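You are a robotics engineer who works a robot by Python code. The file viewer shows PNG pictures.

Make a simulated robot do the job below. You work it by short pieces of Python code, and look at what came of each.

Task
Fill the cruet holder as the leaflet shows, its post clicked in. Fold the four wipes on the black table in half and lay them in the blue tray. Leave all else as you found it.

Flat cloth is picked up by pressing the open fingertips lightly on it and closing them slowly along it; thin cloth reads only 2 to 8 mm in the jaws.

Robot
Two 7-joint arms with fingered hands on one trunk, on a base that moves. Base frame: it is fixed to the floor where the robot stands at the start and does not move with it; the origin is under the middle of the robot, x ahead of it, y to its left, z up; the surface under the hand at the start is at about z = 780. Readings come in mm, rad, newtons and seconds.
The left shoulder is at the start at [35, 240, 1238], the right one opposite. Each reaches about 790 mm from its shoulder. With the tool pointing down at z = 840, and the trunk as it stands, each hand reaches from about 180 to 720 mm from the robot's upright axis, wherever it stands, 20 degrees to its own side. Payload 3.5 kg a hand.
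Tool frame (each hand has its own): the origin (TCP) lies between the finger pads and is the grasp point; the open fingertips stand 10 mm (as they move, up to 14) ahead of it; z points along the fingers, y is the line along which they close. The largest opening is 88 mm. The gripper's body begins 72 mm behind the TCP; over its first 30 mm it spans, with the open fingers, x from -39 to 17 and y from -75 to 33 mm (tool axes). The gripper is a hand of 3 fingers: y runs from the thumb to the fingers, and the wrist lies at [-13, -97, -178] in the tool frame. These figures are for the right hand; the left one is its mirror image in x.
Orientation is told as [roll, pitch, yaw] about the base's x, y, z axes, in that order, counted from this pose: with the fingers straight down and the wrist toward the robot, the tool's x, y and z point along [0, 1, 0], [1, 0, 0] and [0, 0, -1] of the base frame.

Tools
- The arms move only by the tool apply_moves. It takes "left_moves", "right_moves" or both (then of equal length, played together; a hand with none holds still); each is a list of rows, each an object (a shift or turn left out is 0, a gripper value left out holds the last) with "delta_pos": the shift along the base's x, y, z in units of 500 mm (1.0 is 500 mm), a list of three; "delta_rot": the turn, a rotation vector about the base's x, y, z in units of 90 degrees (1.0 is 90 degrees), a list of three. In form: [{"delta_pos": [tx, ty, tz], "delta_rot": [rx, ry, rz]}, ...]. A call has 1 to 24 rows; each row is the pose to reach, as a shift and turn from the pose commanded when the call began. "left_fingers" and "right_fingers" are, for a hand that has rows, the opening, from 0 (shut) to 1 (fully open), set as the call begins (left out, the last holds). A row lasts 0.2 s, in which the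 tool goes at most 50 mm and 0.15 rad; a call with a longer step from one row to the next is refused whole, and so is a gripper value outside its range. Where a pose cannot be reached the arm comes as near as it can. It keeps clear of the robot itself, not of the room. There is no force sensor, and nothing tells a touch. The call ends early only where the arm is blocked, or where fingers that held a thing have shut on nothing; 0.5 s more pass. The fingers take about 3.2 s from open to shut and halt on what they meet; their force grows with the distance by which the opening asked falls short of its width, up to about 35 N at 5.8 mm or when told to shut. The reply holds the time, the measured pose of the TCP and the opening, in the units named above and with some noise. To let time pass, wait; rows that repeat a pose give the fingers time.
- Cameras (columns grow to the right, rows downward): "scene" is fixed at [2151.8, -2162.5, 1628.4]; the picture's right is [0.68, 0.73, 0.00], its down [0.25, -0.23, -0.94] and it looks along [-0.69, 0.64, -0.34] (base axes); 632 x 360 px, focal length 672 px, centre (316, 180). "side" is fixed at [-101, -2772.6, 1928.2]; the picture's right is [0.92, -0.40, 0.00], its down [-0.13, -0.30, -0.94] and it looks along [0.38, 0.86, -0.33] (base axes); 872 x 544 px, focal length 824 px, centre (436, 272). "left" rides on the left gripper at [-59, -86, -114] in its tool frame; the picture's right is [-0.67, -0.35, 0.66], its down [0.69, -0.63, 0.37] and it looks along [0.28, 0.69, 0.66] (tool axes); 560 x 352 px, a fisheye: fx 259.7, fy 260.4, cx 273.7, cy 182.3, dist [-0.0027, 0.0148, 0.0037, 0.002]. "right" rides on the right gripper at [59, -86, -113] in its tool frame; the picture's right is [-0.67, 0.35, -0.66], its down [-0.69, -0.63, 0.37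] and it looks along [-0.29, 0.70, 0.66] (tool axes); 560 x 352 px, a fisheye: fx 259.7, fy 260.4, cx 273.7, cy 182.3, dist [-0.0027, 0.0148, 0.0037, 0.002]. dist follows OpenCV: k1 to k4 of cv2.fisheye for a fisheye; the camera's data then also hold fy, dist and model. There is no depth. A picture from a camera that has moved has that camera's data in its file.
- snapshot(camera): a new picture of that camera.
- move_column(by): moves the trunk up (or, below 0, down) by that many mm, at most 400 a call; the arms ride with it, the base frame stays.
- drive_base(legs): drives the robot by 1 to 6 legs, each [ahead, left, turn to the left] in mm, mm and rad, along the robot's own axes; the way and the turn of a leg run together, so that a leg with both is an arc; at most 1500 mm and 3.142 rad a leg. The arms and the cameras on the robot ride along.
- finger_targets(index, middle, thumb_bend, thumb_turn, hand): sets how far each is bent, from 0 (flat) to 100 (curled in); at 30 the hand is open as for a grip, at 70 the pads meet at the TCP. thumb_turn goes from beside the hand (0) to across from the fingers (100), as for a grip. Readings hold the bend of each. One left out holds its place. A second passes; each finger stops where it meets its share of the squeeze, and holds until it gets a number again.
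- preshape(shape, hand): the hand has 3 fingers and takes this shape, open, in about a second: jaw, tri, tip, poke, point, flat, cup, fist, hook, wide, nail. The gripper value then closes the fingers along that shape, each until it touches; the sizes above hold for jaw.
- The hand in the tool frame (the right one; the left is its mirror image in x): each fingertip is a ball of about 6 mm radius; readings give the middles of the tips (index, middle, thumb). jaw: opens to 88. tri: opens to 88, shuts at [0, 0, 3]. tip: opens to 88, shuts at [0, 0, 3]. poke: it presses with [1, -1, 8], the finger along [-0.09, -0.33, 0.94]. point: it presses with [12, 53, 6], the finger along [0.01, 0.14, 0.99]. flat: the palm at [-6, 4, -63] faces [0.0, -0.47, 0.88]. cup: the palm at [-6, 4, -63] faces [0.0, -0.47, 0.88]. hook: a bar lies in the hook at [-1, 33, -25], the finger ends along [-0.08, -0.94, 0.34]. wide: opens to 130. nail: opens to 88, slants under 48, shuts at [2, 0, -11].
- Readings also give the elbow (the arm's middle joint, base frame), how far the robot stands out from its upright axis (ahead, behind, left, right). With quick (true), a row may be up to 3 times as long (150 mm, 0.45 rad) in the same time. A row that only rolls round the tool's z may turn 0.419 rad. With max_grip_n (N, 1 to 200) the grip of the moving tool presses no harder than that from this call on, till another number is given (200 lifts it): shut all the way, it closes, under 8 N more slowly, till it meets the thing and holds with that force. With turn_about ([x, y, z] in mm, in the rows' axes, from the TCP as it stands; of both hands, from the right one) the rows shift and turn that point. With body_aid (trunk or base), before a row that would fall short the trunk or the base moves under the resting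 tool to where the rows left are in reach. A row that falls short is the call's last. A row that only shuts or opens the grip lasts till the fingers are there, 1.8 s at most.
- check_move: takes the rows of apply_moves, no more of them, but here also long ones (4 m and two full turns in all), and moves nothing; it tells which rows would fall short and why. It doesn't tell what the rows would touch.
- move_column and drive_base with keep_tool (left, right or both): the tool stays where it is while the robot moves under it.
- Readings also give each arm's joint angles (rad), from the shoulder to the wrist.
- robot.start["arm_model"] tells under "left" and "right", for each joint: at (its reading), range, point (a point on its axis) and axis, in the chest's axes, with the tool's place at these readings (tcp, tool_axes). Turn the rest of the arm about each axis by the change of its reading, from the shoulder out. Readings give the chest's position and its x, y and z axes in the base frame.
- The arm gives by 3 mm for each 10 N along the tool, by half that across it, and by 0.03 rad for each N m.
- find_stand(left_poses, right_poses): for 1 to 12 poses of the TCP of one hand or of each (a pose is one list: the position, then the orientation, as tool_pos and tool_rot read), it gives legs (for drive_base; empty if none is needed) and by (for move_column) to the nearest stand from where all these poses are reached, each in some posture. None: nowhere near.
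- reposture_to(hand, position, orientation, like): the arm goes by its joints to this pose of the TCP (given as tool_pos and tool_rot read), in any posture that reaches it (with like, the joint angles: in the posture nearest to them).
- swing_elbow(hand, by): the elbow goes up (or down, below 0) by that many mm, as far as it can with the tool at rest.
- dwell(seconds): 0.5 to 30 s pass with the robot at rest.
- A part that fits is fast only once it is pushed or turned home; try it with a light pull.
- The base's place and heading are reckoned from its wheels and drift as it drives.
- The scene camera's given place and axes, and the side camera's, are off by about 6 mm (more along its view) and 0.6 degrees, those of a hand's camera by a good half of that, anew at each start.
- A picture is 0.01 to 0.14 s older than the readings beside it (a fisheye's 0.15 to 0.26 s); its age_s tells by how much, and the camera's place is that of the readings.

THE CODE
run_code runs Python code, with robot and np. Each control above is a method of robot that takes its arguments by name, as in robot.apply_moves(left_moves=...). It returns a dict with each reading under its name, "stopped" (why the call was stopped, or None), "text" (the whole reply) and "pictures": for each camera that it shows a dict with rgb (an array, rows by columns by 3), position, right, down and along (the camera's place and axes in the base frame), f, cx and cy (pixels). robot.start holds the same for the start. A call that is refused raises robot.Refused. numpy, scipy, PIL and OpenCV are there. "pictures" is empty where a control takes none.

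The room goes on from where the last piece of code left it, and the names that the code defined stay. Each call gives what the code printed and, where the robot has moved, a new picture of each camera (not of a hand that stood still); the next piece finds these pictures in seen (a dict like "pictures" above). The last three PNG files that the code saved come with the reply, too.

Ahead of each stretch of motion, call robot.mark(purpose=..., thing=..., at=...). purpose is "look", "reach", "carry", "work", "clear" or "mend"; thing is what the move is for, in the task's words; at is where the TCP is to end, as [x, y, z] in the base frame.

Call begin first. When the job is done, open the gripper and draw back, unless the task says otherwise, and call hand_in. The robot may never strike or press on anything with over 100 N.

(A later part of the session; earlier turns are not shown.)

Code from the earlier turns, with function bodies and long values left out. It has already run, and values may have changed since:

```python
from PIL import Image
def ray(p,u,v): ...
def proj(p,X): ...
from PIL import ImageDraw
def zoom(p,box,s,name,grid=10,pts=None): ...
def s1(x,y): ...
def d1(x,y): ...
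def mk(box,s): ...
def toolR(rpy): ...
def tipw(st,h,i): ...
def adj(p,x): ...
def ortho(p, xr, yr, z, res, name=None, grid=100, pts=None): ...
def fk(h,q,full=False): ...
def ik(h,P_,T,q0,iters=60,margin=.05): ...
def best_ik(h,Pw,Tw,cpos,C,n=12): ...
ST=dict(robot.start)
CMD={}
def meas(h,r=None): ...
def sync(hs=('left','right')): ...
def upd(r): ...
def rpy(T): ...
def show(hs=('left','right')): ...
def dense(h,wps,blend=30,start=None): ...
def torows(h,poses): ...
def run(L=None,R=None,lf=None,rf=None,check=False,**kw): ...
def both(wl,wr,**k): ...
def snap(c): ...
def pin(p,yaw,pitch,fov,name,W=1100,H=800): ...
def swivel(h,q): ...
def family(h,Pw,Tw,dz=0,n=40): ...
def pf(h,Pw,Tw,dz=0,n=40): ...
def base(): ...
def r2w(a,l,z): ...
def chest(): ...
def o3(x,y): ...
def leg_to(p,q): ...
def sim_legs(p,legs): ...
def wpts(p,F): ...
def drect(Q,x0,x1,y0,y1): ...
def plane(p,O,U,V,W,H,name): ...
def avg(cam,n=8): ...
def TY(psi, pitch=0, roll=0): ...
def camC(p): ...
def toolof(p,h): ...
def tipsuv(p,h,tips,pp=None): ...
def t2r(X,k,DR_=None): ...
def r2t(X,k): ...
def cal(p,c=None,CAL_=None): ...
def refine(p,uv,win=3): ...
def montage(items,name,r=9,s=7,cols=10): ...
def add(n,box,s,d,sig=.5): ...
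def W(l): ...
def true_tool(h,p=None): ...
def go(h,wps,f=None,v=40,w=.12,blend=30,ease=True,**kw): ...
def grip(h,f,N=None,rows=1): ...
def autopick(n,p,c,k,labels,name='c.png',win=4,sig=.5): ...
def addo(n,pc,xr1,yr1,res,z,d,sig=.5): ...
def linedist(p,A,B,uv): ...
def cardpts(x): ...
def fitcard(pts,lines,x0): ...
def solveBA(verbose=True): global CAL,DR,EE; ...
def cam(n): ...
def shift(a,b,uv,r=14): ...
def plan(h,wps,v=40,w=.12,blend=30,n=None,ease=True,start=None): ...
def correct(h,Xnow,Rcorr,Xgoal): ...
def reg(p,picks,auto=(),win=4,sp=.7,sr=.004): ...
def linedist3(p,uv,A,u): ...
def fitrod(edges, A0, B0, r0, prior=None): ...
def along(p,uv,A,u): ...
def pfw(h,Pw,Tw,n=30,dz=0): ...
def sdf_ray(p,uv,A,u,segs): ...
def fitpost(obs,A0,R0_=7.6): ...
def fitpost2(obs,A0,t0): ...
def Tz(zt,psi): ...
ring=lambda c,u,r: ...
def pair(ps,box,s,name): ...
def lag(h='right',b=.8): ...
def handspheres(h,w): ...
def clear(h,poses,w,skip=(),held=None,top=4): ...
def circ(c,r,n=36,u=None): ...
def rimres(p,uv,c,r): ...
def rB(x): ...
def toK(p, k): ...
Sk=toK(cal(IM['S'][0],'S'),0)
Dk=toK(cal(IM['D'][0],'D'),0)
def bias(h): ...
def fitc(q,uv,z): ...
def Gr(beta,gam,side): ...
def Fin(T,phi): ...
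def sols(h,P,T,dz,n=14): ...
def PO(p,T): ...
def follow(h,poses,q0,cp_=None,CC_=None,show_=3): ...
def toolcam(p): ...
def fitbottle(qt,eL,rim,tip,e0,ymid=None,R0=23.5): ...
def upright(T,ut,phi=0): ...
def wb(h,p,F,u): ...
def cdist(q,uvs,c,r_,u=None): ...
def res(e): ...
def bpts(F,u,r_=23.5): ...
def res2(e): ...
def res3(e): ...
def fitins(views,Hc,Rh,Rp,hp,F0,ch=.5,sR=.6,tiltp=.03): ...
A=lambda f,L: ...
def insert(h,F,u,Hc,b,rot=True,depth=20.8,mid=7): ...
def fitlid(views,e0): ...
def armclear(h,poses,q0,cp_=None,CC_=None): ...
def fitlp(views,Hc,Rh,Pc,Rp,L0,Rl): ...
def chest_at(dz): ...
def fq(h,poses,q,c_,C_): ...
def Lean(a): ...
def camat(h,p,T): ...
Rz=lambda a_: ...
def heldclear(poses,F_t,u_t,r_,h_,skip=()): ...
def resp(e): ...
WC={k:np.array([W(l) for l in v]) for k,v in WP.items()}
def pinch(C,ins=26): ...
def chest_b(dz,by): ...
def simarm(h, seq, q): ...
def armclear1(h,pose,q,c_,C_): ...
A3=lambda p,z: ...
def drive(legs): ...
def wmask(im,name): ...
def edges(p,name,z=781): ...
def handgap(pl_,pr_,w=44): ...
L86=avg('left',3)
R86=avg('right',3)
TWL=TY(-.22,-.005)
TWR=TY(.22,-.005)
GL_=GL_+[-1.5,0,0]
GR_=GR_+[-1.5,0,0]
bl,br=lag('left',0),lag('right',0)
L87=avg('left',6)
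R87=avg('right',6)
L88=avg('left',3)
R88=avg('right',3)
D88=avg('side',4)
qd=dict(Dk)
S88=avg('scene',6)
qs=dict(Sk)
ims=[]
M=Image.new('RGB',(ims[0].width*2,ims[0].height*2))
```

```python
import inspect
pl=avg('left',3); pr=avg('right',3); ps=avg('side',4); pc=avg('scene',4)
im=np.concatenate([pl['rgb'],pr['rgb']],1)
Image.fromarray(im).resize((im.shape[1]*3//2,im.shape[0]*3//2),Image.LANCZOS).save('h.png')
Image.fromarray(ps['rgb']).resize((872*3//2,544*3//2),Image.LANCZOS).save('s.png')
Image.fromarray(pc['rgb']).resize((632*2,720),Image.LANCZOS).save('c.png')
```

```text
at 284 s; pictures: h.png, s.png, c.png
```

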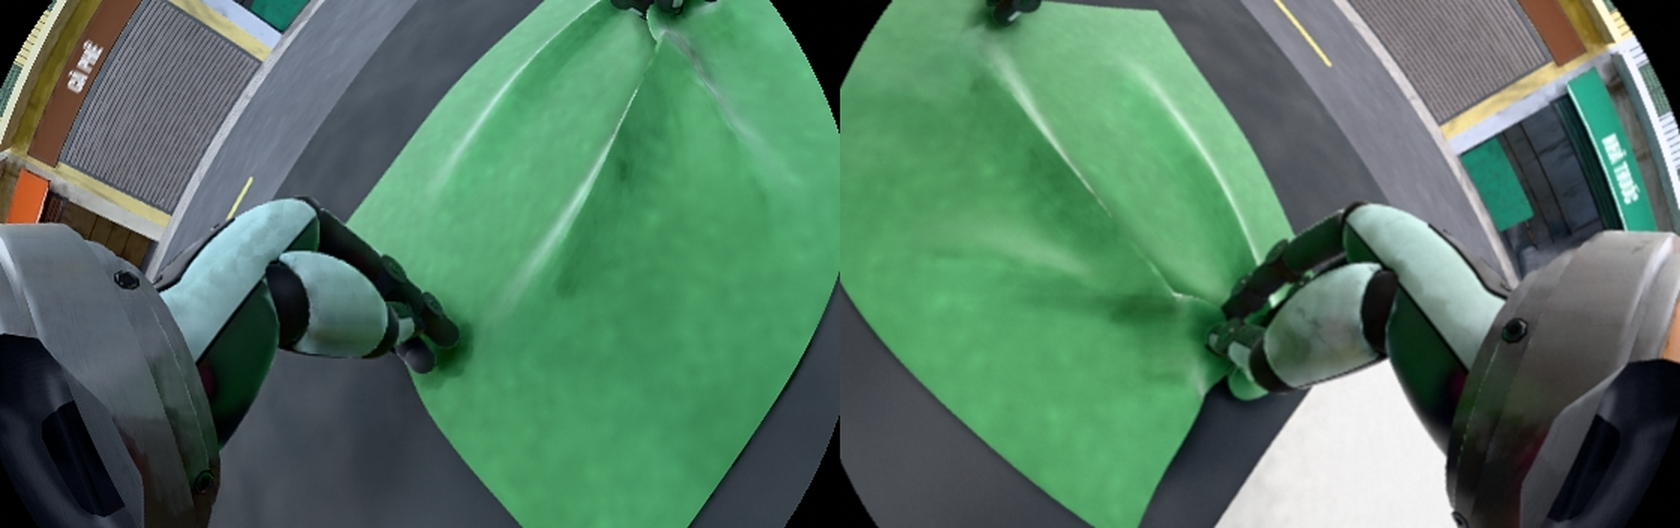

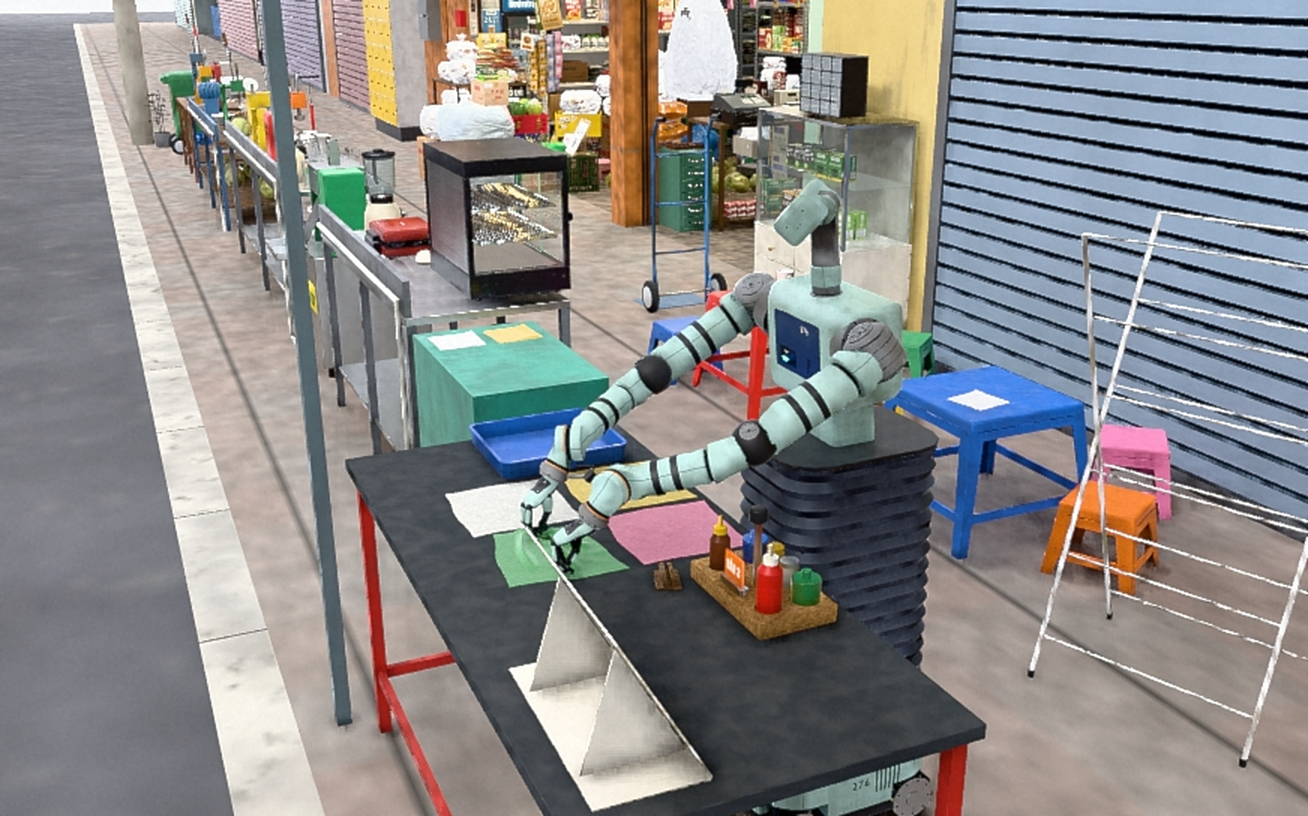

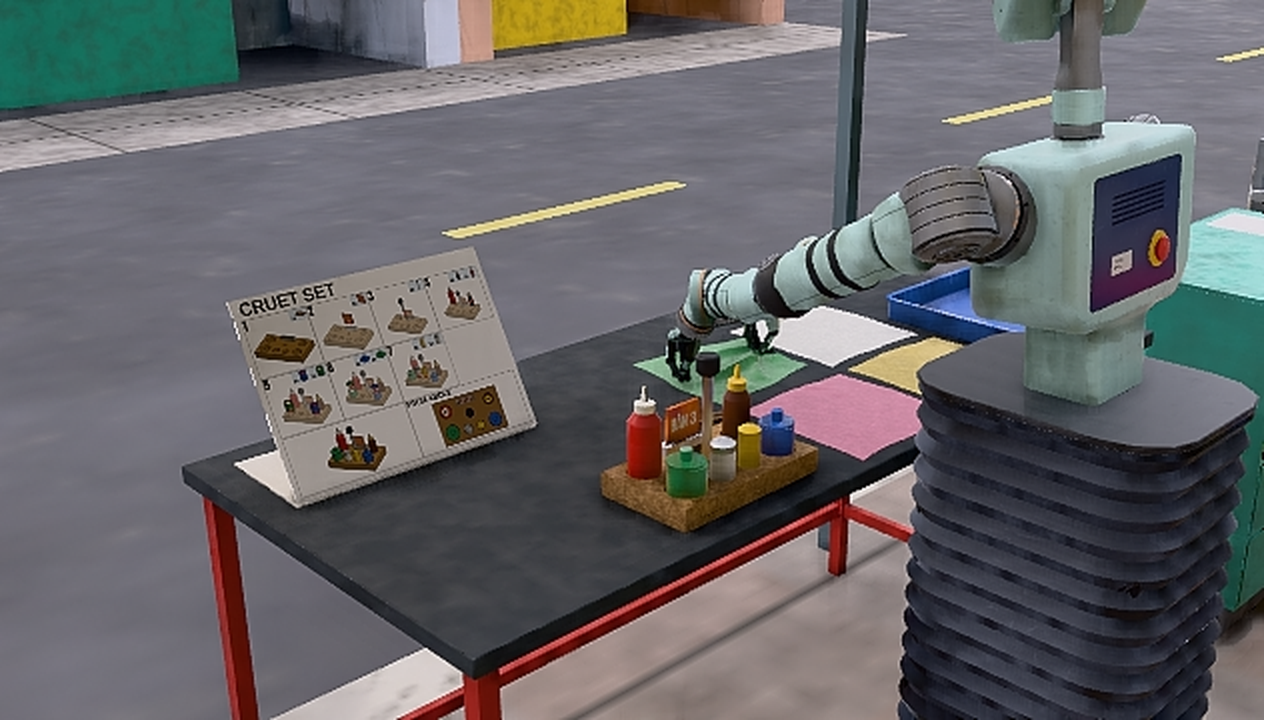

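```python
robot.mark(purpose='mend',thing='green wipe',at=[617,-651,789])
L=[(np.array([616,-658,794.]),TWL),(np.array([617,-654,795.]),TWL)]+[(np.array([617,-651,795.]),TWL)]*5
r=run(L=L,lf=.62)
show(['left']); print(ST['left_fingertips'],ST['left_bend'])
def tipsz(h):
    p,Rm=meas(h,ST); T=np.array(ST[h+'_fingertips']); return (p+T@Rm.T)
print(tipsz('left').round(1)); print(tipsz('right').round(1))
```

```text
left pos [617.5, -652.5, 795.3] rot [0.004, 0.003, 2.951] w 54.5 elb [964.0, -793.0, 1062.0] q [1.096, 0.201, -0.873, 0.618, 0.866, -0.845, 0.684] | cmd [ 617. -651.  795.]
t 285.9 base [1271.1, -558.0, -3.11] chest [1272.5, -559.9, 1206.3] stopped None
[[-5.2, 34.7, 3.7], [8.3, 33.8, 3.0], [0.4, -34.2, 1.8]] [45.0, 45.0, 46.0, 100.0]
[[ 584.4 -640.8  791.5]
 [ 582.7 -654.3  792.2]
 [ 651.  -659.4  793.6]]
[[ 605.5 -472.   788.9]
 [ 611.  -454.9  786.7]
 [ 616.1 -467.1  790.5]]
at 286 s; pictures: scene, left, side
```

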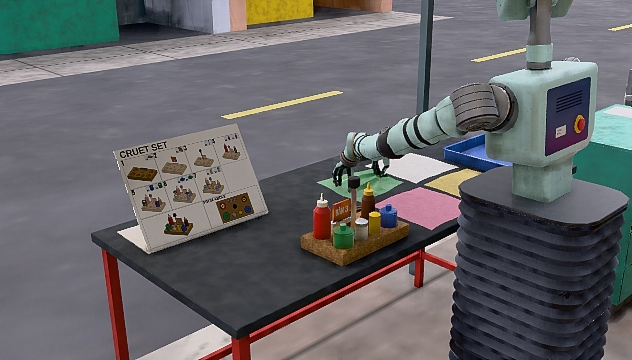

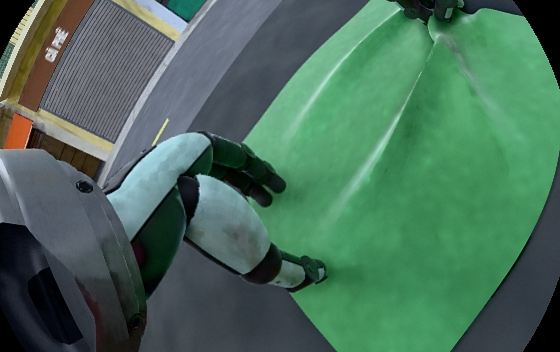

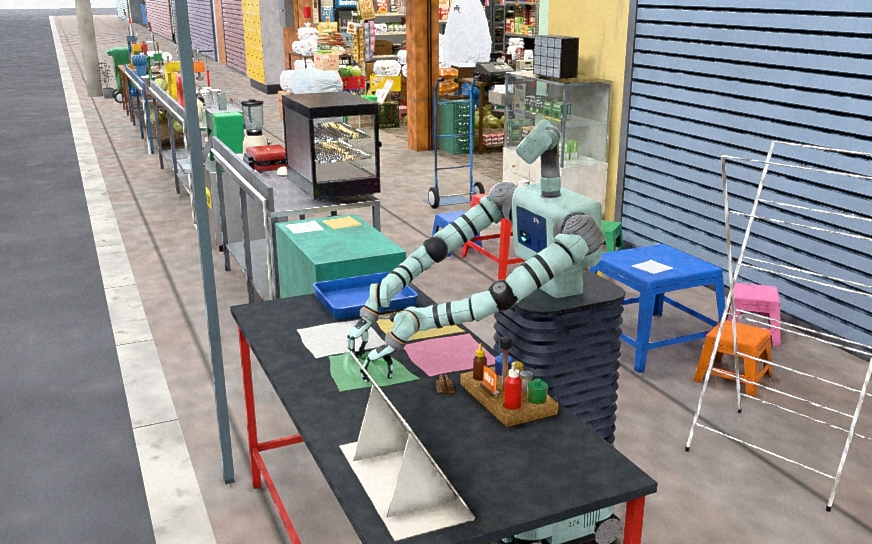

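```python
robot.mark(purpose='reach',thing='green wipe',at=[617,-651,788])
TWL=TY(-.22,0.0)
L=[(np.array([617,-651,790.5]),TWL),(np.array([617,-651,788.2]),TWL)]
r=run(L=L)
show(['left']); print(ST['left_fingertips'],ST['left_bend'],lag('left',0)); print(tipsz('left').round(1))
```

```text
left pos [617.3, -652.5, 789.8] rot [0.004, 0.002, 2.953] w 54.5 elb [964.0, -788.0, 1062.0] q [1.1, 0.183, -0.874, 0.574, 0.864, -0.813, 0.661] | cmd [ 617.  -651.   788.2]
t 286.6 base [1271.1, -558.0, -3.11] chest [1272.9, -559.9, 1206.4] stopped None
[[-5.2, 34.7, 3.7], [8.3, 33.8, 3.0], [0.4, -34.2, 1.8]] [45.0, 46.0, 46.0, 100.0] 1.6
[[ 584.2 -640.9  786. ]
 [ 582.5 -654.3  786.8]
 [ 650.8 -659.3  788.1]]
at 287 s; pictures: scene, left, side
```

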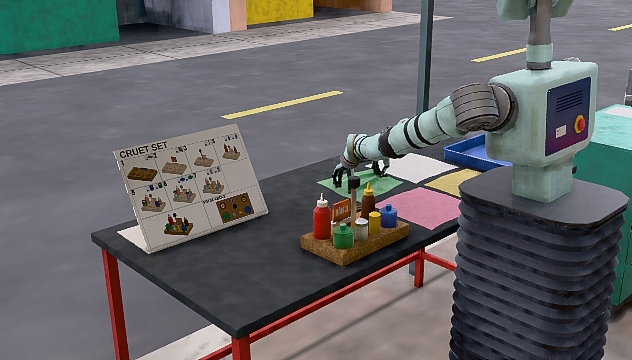

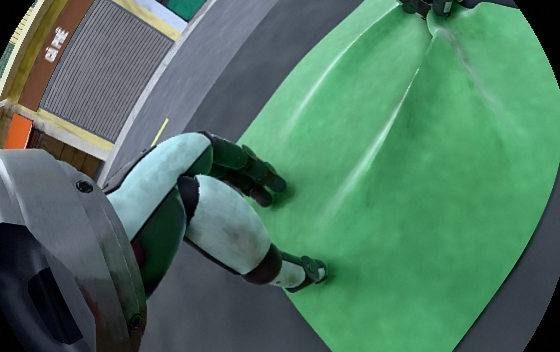

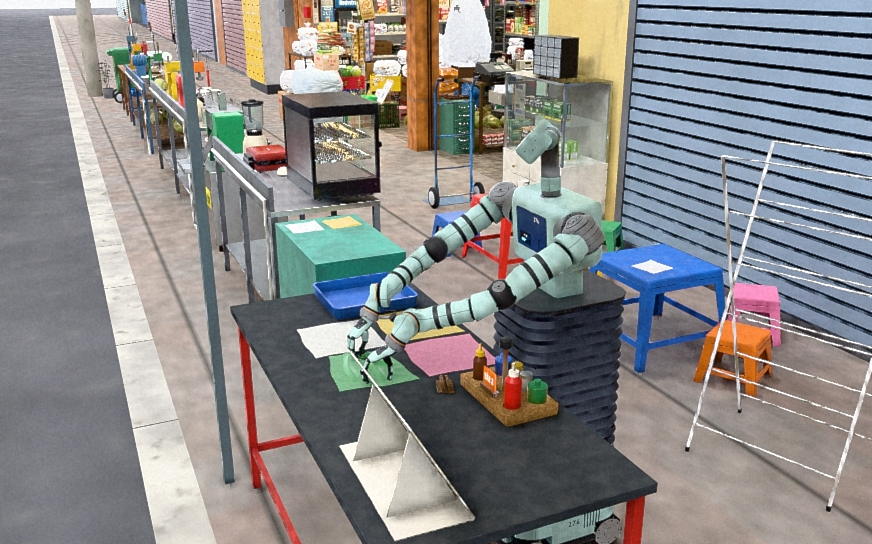

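```python
robot.mark(purpose='work',thing='green wipe',at=[617,-651,787.5])
TWL=TY(-.22,0.024)
p0=avg('left',2)
L=[(np.array([617,-651,787.5]),TWL)]*4
r=run(L=L,lf=.36)
show(['left']); print(ST['left_fingertips'],ST['left_bend'],lag('left',0)); print(tipsz('left').round(1))
p1=avg('left',2)
im=np.concatenate([p0['rgb'][60:340,180:560],p1['rgb'][60:340,180:560]],1)
Image.fromarray(im).resize((im.shape[1]*2,im.shape[0]*2),Image.LANCZOS).save('h.png')
```

```text
left pos [616.7, -651.6, 789.8] rot [0.004, -0.028, 2.951] w 28.3 elb [966.0, -794.0, 1058.0] q [1.08, 0.199, -0.883, 0.62, 0.819, -0.796, 0.702] | cmd [ 617.  -651.   787.5]
t 287.9 base [1271.1, -557.9, -3.11] chest [1273.0, -559.6, 1206.4] stopped None
[[-4.4, 20.7, 2.9], [8.4, 21.1, 3.2], [-0.6, -17.0, 2.1]] [56.0, 56.0, 58.0, 100.0] 2.3
[[ 597.1 -643.4  787.5]
 [ 594.3 -655.8  787.2]
 [ 633.4 -654.2  787.2]]
at 288 s; pictures: scene, left, side, h.png
```

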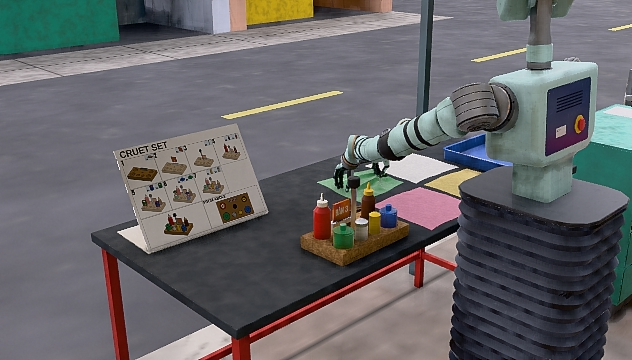

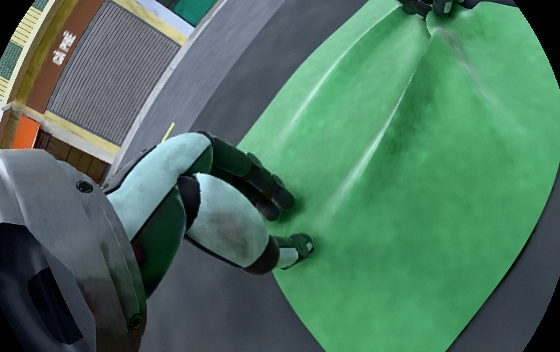

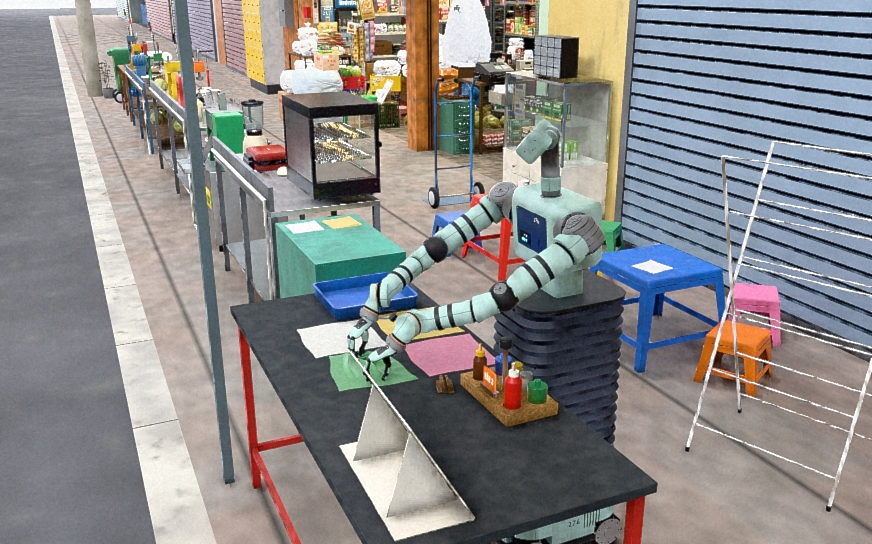

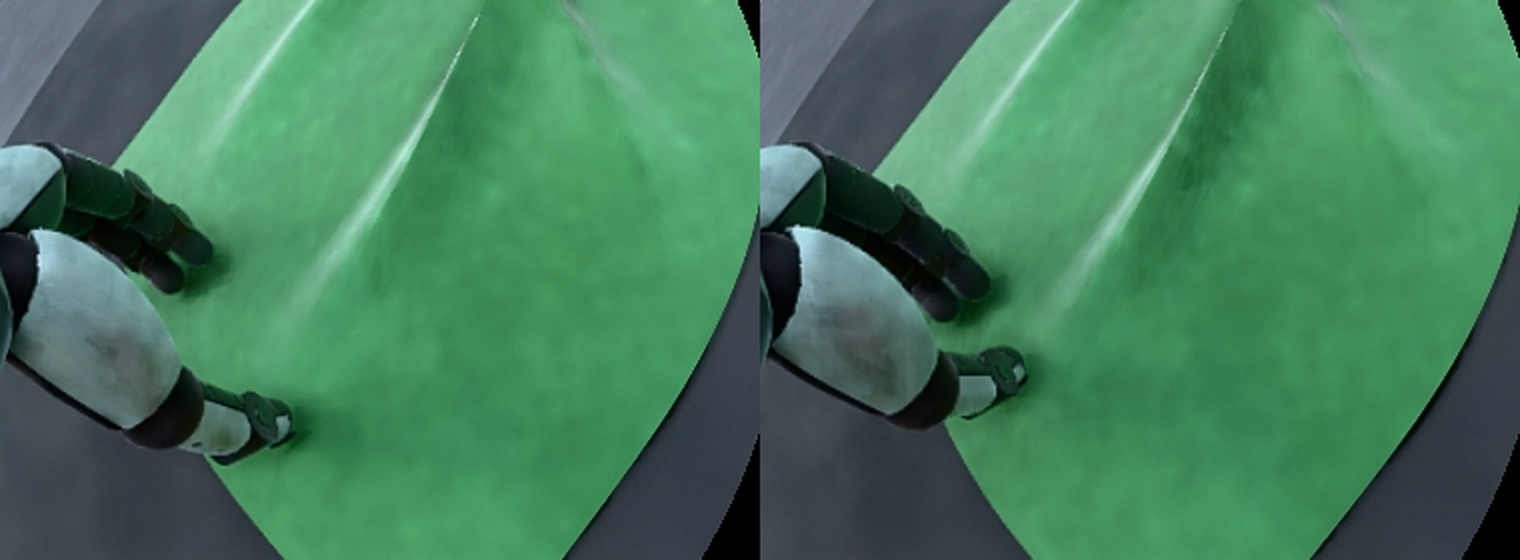

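```python
a=ortho(cal(p0),(470,760),(-700,-450),781,.5,'a.png',50); b=ortho(cal(p1),(470,760),(-700,-450),781,.5,'b.png',50)
Image.fromarray(np.concatenate([np.array(Image.open('a.png')),np.array(Image.open('b.png'))],1)).save('h.png')
import os; os.remove('a.png'); os.remove('b.png')
for im in(a,b):
    m=wmask(im,'green'); xs=np.arange(760,470,-.5); ys=np.arange(-450,-700,-.5)
    print([ (y,xs[np.where(m[:,np.argmin(abs(ys-y))])[0][[0,-1]]].tolist()) for y in(-660,-630,-600,-560,-520)])
```

```text
[(-660, [706.0, 582.0]), (-630, [727.5, 498.0]), (-600, [725.0, 499.5]), (-560, [722.5, 500.5]), (-520, [711.5, 507.0])]
[(-660, [703.5, 600.5]), (-630, [724.5, 496.0]), (-600, [722.5, 498.0]), (-560, [721.0, 499.0]), (-520, [710.5, 505.0])]
at 288 s; pictures: h.png
```

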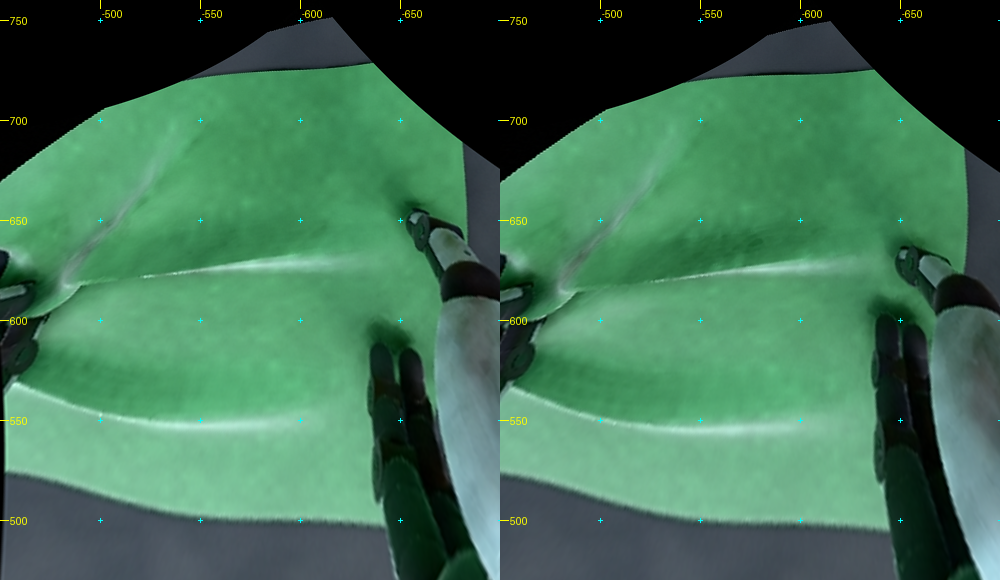

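```python
pl=avg('left',6); pr=avg('right',6)
def crop(p,box,s): 
    im=p['rgb'][box[1]:box[3],box[0]:box[2]].astype(float)/255
    return np.array(Image.fromarray((im**.7*255).astype(np.uint8)).resize(((box[2]-box[0])*s,(box[3]-box[1])*s),Image.LANCZOS))
a=crop(pl,(220,150,360,290),5); b=crop(pr,(210,150,350,290),5)
Image.fromarray(np.concatenate([a,b],1)).save('h.png')
a=crop(pr,(70,0,210,70),5); b=crop(pl,(360,0,500,70),5)
Image.fromarray(np.concatenate([a,b],1)).save('h2.png')
print(pl['tips'],pr['tips'],pl['tp'],pr['tp'])
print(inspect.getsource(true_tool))
```

```text
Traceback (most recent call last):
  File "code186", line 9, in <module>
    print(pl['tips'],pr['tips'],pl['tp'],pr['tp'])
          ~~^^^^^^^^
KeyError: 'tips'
at 288 s; pictures: h.png, h2.png
```

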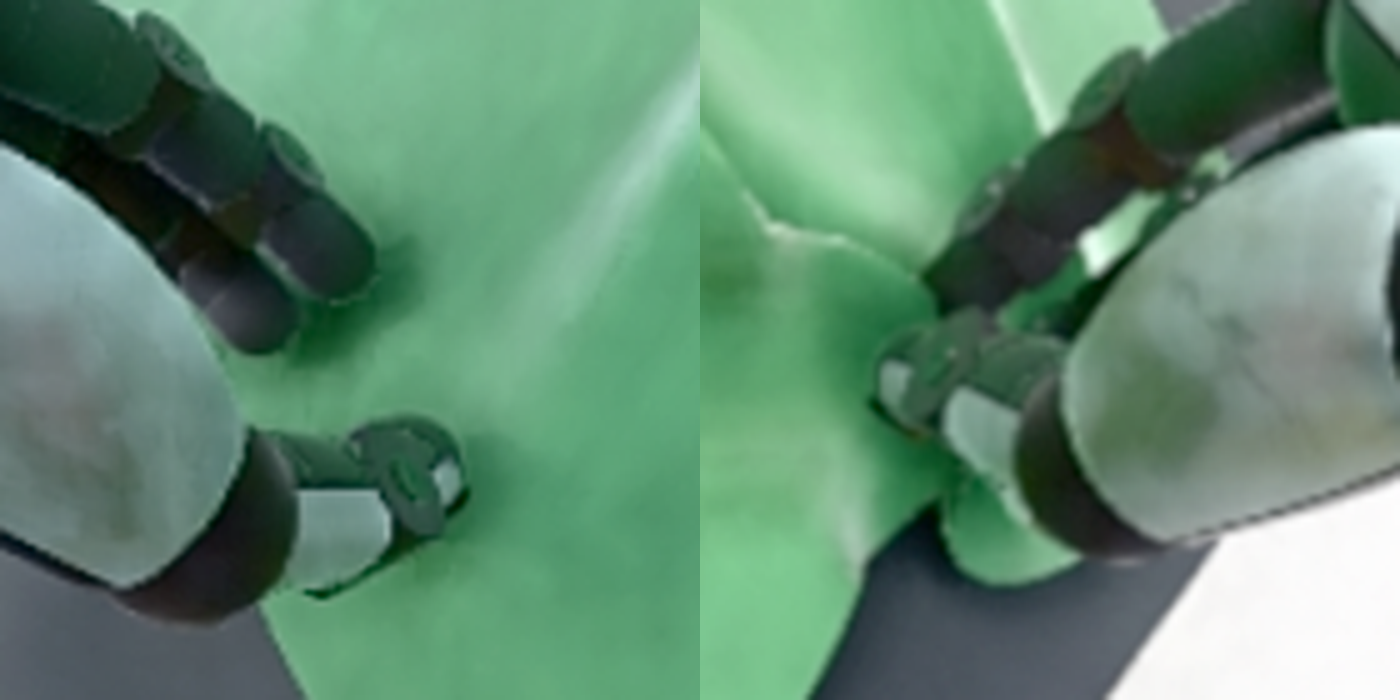

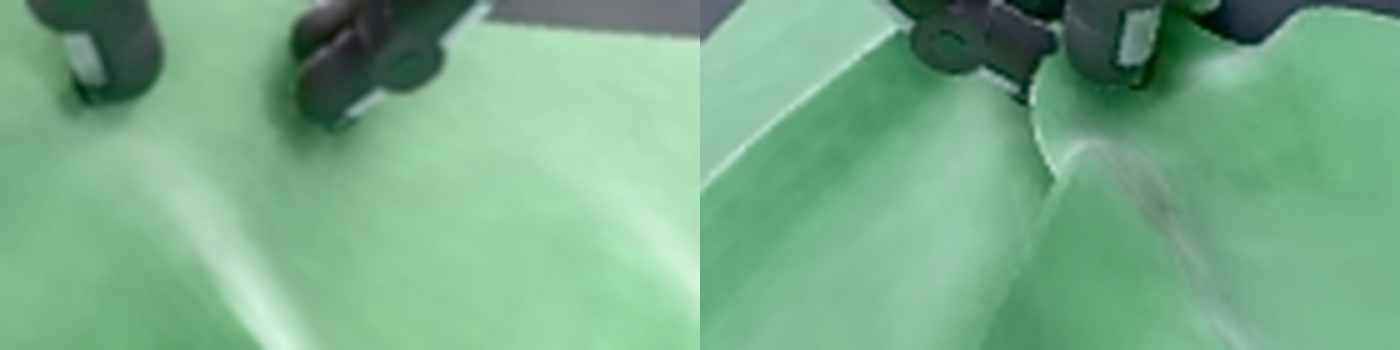

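```python
a=crop(p0,(220,140,360,300),5); b=crop(p1,(220,140,360,300),5)
Image.fromarray(np.concatenate([a,b],1)).save('h.png')
pics=[k for k,v in globals().items() if isinstance(v,dict) and 'rgb' in v and v.get('cam') in('left','right')]
print(pics)
```

```text
['p', 'pl', 'pr', 'L6', 'R6', 'R7', 'R7c', 'L6c', 'R8', 'R8c', 'R9', 'R10', 'R11', 'R11c', 'L7', 'L7c', 'R12', 'R13', 'L8', 'R13c', 'L8c', 'R14', 'L9', 'R15', 'L10', 'R15c', 'L10c', 'R16', 'L11', 'R16c', 'L11c', 'R17', 'L12', 'R18', 'L13', 'R19', 'L13c', 'R19c', 'L14', 'L15', 'L16', 'R20', 'L17', 'R21', 'L18', 'R22', 'La', 'Ra', 'L19', 'R23', 'R23c', 'L19c', 'L20', 'R24', 'R24c', 'L20c', 'p1', 'L21', 'R25', 'L22', 'R26', 'R26c', 'L22c', 'L23', 'R27', 'R27c', 'L24', 'R28', 'L25', 'R29', 'R29c', 'L25c', 'L26', 'R30', 'L27', 'R31', 'R31c', 'L27c', 'L28', 'R32', 'L29', 'R33', 'L30', 'R34', 'L31', 'R35', 'p_', 'L32', 'R36', 'L33', 'R37', 'L34', 'R38', 'L35', 'R39', 'L35c', 'L36', 'L37', 'L38', 'R40', 'L38c', 'R40c', 'R41', 'L41', 'L42', 'R42', 'ql', 'qr', 'L43', 'L44', 'L45', 'L46', 'L47', 'L48', 'qt', 'L49', 'R49', 'q2', 'L50', 'R50', 'L51', 'R51', 'L52', 'p0', 'R53', 'L53', 'R54', 'R55', 'L55', 'R56', 'L56', 'q1', 'R57', 'R58', 'R59', 'L59', 'R60', 'L60', 'q52', 'q59', 'L61', 'L62', 'L63', 'R63', 'L64', 'R64', 'L65', 'R65', 'R66', 'R67', 'R68', 'R69', 'R70', 'L70', 'R71', 'L71', 'R72', 'R73', 'R74', 'L74', 'R75', 'R76', 'L77', 'L78', 'L79', 'R79', 'L80', 'R80', 'L81', 'L82', 'R83', 'L84', 'R84', 'L85', 'R85', 'L86', 'R86', 'L87', 'R87', 'L88', 'R88']
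at 288 s; pictures: h.png
```

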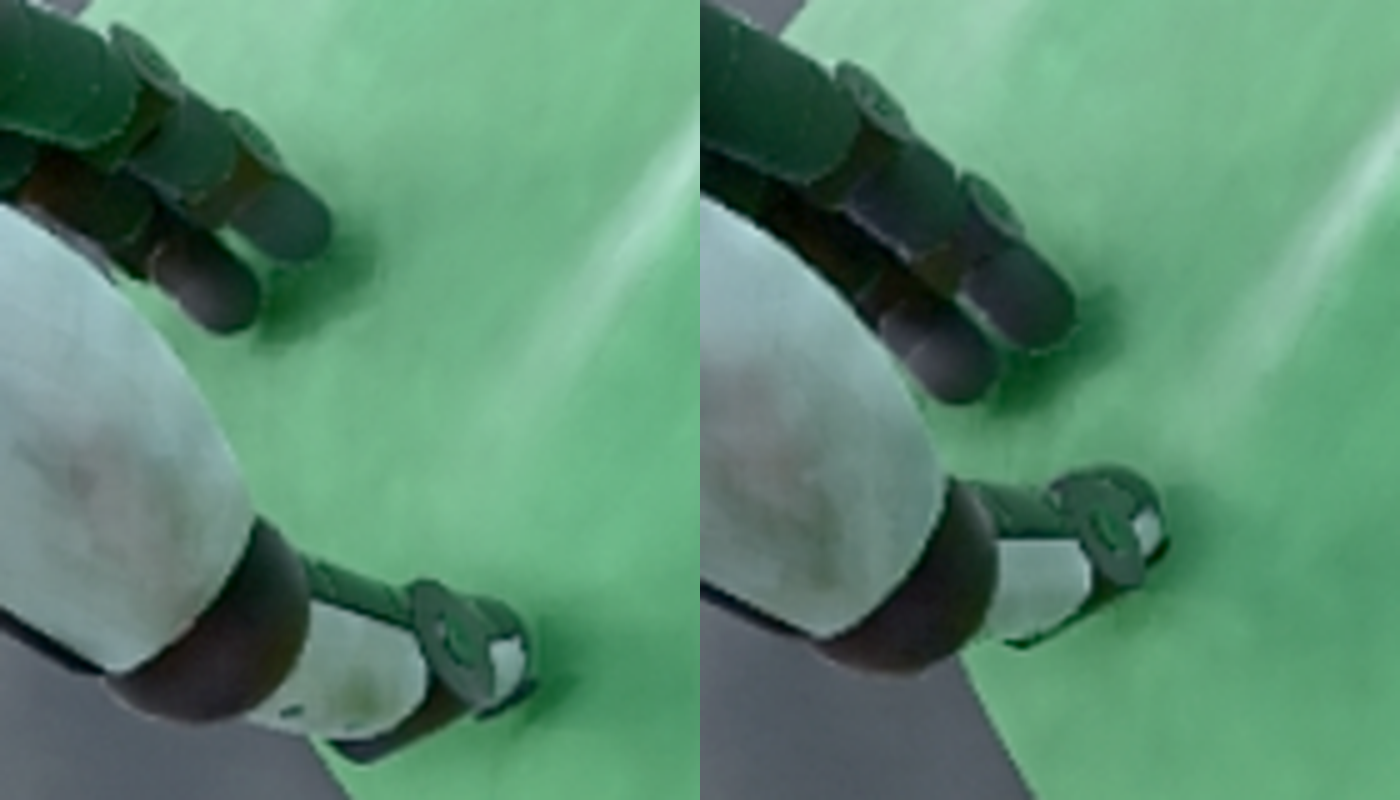

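```python
def intool(p,u,v,x):
    q=cal(p); a,T=true_tool('left',p); o,d=ray(q,u-.5,v-.5); o=T.T@(o-a); d=T.T@d; return (o+d*(x-o[0])/d[0]).round(1)
for p,ih,it,th,tn,tips in((p0,(271,168.6),(278,184.4),(311,268),(326.5,277.5),[[-5.2,34.7,3.7],[0.4,-34.2,1.8]]),(p1,(278.4,181),(286,201),(301,247),(313.5,248.5),[[-4.4,20.7,2.9],[-.6,-17,2.1]])):
    print('index hub',intool(p,*ih,tips[0][0]-6.5),'tip',intool(p,*it,tips[0][0]),tips[0],'| thumb hub',intool(p,*th,tips[1][0]-8),'nail',intool(p,*tn,tips[1][0]-3),tips[1])
    a,T=true_tool('left',p); print(a, proj(cal(p),np.array([a+T@np.array(t) for t in tips])))
# the left tips seen from the right camera
q=cal(pr); a,T=true_tool('left',pl)
tips=np.array([[-4.4,20.7,2.9],[8.4,21.1,3.2],[-0.6,-17.0,2.1]])
pts=[a+T@(t+6*np.array([0,np.cos(k),np.sin(k)])) for t in tips[[0,2]] for k in np.arange(0,6.28,.3)]
uv=proj(q,np.array(pts)); s=10; box=(70,0,190,50)
I=Image.fromarray(crop(pr,box,s)); d=ImageDraw.Draw(I)
for u,v in uv: c=((u+.5-box[0])*s,(v+.5-box[1])*s); d.ellipse([c[0]-2,c[1]-2,c[0]+2,c[1]+2],fill=(255,0,0))
I.save('h.png')
```

```text
index hub [-11.7  40.4  -5.4] tip [-5.2 37.6  7. ] [-5.2, 34.7, 3.7] | thumb hub [ -7.6 -38.6 -13.5] nail [ -2.6 -38.6   8.4] [0.4, -34.2, 1.8]
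[ 617.51 -651.93  789.77] [[275.89 184.84]
 [312.04 272.55]]
index hub [-10.9  29.3  -3.1] tip [-4.4 21.   6.9] [-4.4, 20.7, 2.9] | thumb hub [ -8.6 -26.6 -14.6] nail [ -3.6 -18.2  10. ] [-0.6, -17, 2.1]
[ 616.82 -651.02  789.7 ] [[281.85 198.86]
 [300.76 247.15]]
at 288 s; pictures: h.png
```

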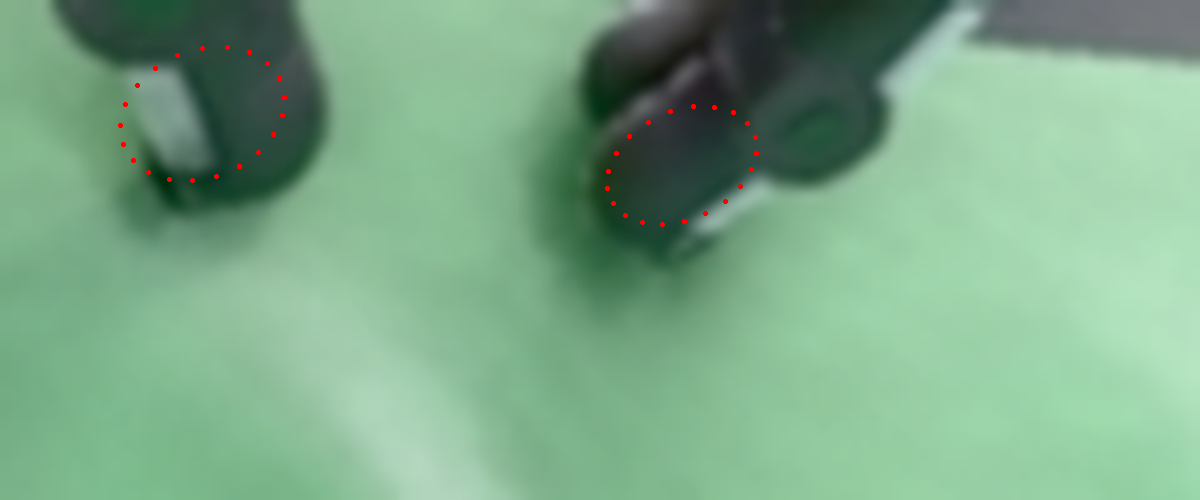

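```python
robot.mark(purpose='mend',thing='green wipe',at=[617,-651,788])
TWL=TY(-.22,0.008)
L=[(np.array([617,-651,793.]),TWL)]+[(np.array([617,-651,794.]),TWL)]*8+[(np.array([617,-651,791.]),TWL),(np.array([617,-651,787.8]),TWL),(np.array([617,-651,787.8]),TWL)]
r=run(L=L,lf=1.)
show(['left']); print(ST['left_fingertips'],ST['left_bend'],lag('left',0)); print(tipsz('left').round(1))
p2=avg('left',3); pr2=avg('right',3)
Image.fromarray(np.concatenate([crop(p2,(220,120,370,330),4),crop(pr2,(30,0,240,210),4)],1)).save('h.png')
```

```text
left pos [617.3, -652.5, 789.0] rot [0.005, -0.012, 2.953] w 80.5 elb [965.0, -790.0, 1060.0] q [1.089, 0.19, -0.878, 0.593, 0.838, -0.803, 0.681] | cmd [ 617.  -651.   787.8]
t 290.5 base [1271.1, -558.0, -3.11] chest [1273.2, -559.9, 1206.4] stopped None
[[-4.7, 50.3, 1.6], [10.7, 49.1, 3.5], [-0.3, -49.7, 1.5]] [30.0, 30.0, 35.0, 97.0] 1.2
[[ 568.8 -638.5  788. ]
 [ 567.  -653.8  786.1]
 [ 666.2 -661.5  786.9]]
at 291 s; pictures: scene, left, side, h.png
```

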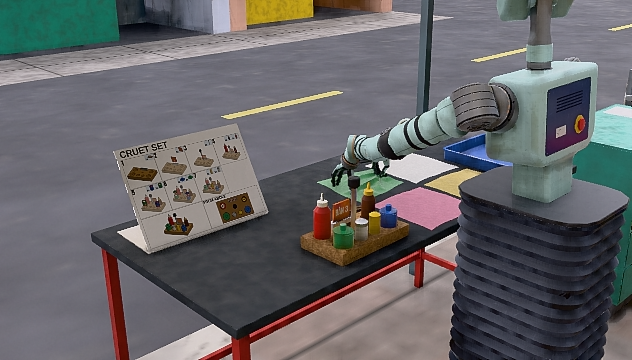

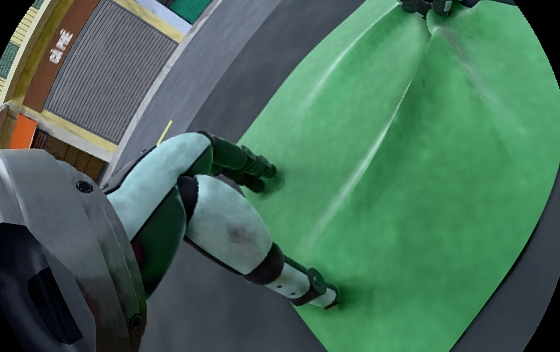

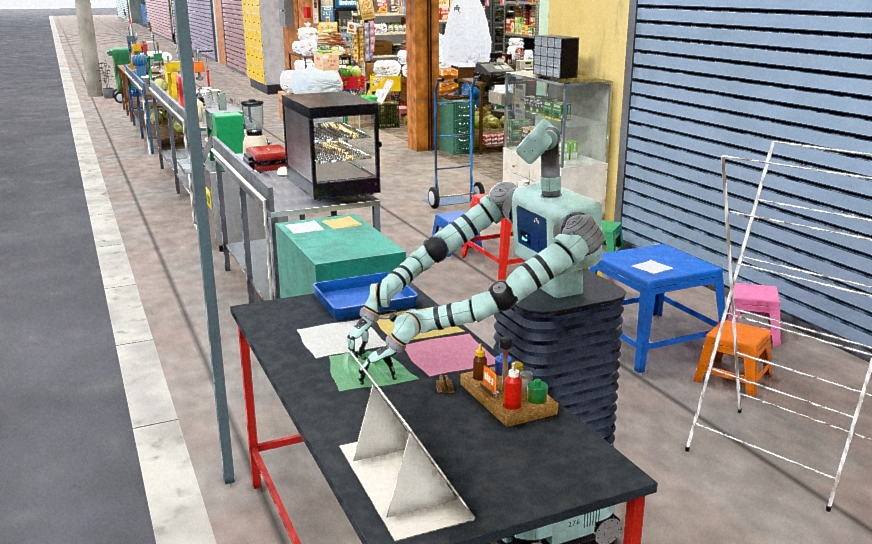

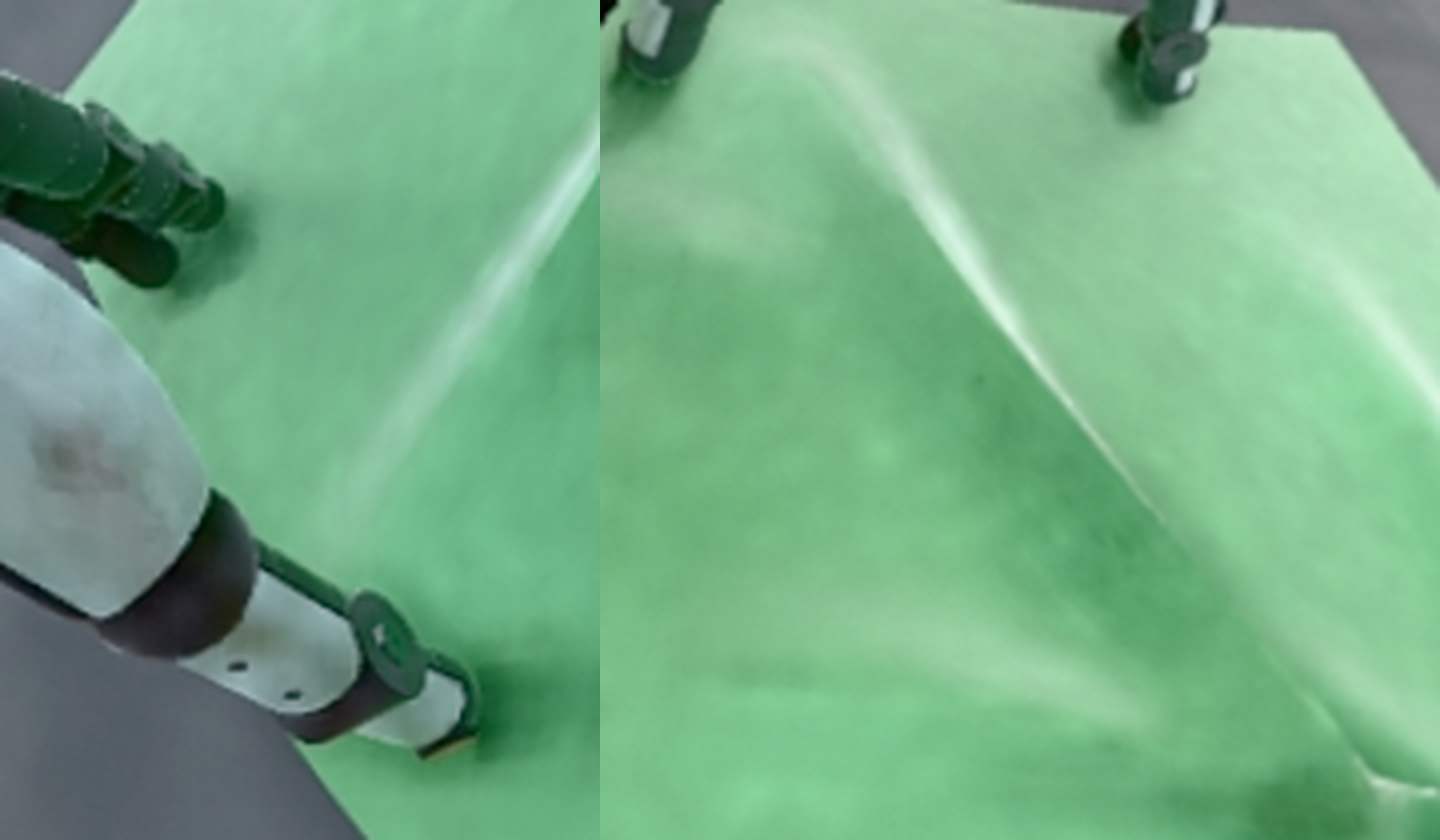

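```python
robot.mark(purpose='work',thing='green wipe',at=[617,-651,787.8])
TWL=TY(-.22,0.0)
r=run(L=[(np.array([617,-651,787.6]),TWL)]*6,lf=.55)
show(['left']); print(ST['left_fingertips'],ST['left_bend'],lag('left',0)); print(tipsz('left').round(1))
p3=avg('left',3); pr3=avg('right',3)
Image.fromarray(np.concatenate([crop(p3,(220,120,370,330),4),crop(pr3,(30,0,240,210),4)],1)).save('h.png')
for p in(p2,p3):
    im=ortho(cal(p),(470,760),(-700,-450),781,.5)
    m=wmask(im,'green'); xs=np.arange(760,470,-.5); ys=np.arange(-450,-700,-.5)
    print([ (y,xs[np.where(m[:,np.argmin(abs(ys-y))])[0][[0,-1]]].tolist()) for y in(-630,-600,-560,-520)])
```

```text
STOPPED clock: 293.0
left_tool_pos: [617.0, -652.0, 790.4]
left_tool_rot: [0.004, -0.003, 2.953]
left_width: 52.9
left_shape: jaw
left_bend: [46.0, 46.0, 46.0, 100.0]
left_fingertips: [[-4.4, 33.4, 2.7], [9.2, 31.9, 3.7], [0.1, -34.0, 2.0]]
left_joint angles: [1.098, 0.185, -0.873, 0.581, 0.853, -0.813, 0.67]
left_elbow: [964.0, -788.0, 1062.0]
right_tool_pos: [614.7, -464.0, 790.7]
right_tool_rot: [-0.007, 0.003, -2.89]
right_width: 0.9
right_shape: jaw
right_bend: [69.0, 72.0, 70.0, 100.0]
right_fingertips: [[5.3, 10.5, 1.7], [-9.2, -0.5, 4.1], [3.2, -1.0, 0.2]]
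right_joint angles: [1.049, 0.342, -0.949, 0.752, 0.941, -0.836, 0.693]
right_elbow: [951.0, -303.0, 1058.0]
left joints allow a turn about the tool's z of: [0.175, -0.524]
trunk travel left (down, up): [-282.0, 173.0]
robot x, y, heading: [1271.2, -558.0, -3.11]
stands out: [720.0, 250.0, 300.0, 340.0]
chest position: [1273.0, -559.7, 1206.3]
chest axes: [[-0.996, -0.0327, -0.0831], [0.0328, -0.9995, 0.0001], [-0.0831, -0.0026, 0.9965]]
stopped in row 6 (left hand): the held thing left the tool; the commanded pose is now the measured one
left pos [617.0, -652.0, 790.4] rot [0.004, -0.003, 2.953] w 52.9 elb [964.0, -788.0, 1062.0] q [1.098, 0.185, -0.873, 0.581, 0.853, -0.813, 0.67] | cmd [ 617.  -652.   790.4]
t 293.0 base [1271.2, -558.0, -3.11] chest [1273.0, -559.7, 1206.3] stopped stopped in row 6 (left hand): the held thing left the tool; the commanded pose is now the measured one
[[-4.4, 33.4, 2.7], [9.2, 31.9, 3.7], [0.1, -34.0, 2.0]] [46.0, 46.0, 46.0, 100.0] 0.0
[[ 585.  -641.4  787.8]
 [ 583.9 -655.1  786.8]
 [ 650.4 -658.5  788.3]]
[(-630, [725.5, 496.5]), (-600, [723.5, 498.5]), (-560, [721.0, 499.5]), (-520, [711.0, 506.5])]
[(-630, [727.5, 518.5]), (-600, [725.0, 517.0]), (-560, [722.5, 515.0]), (-520, [711.0, 519.5])]
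at 293 s; pictures: scene, left, side, h.png
```

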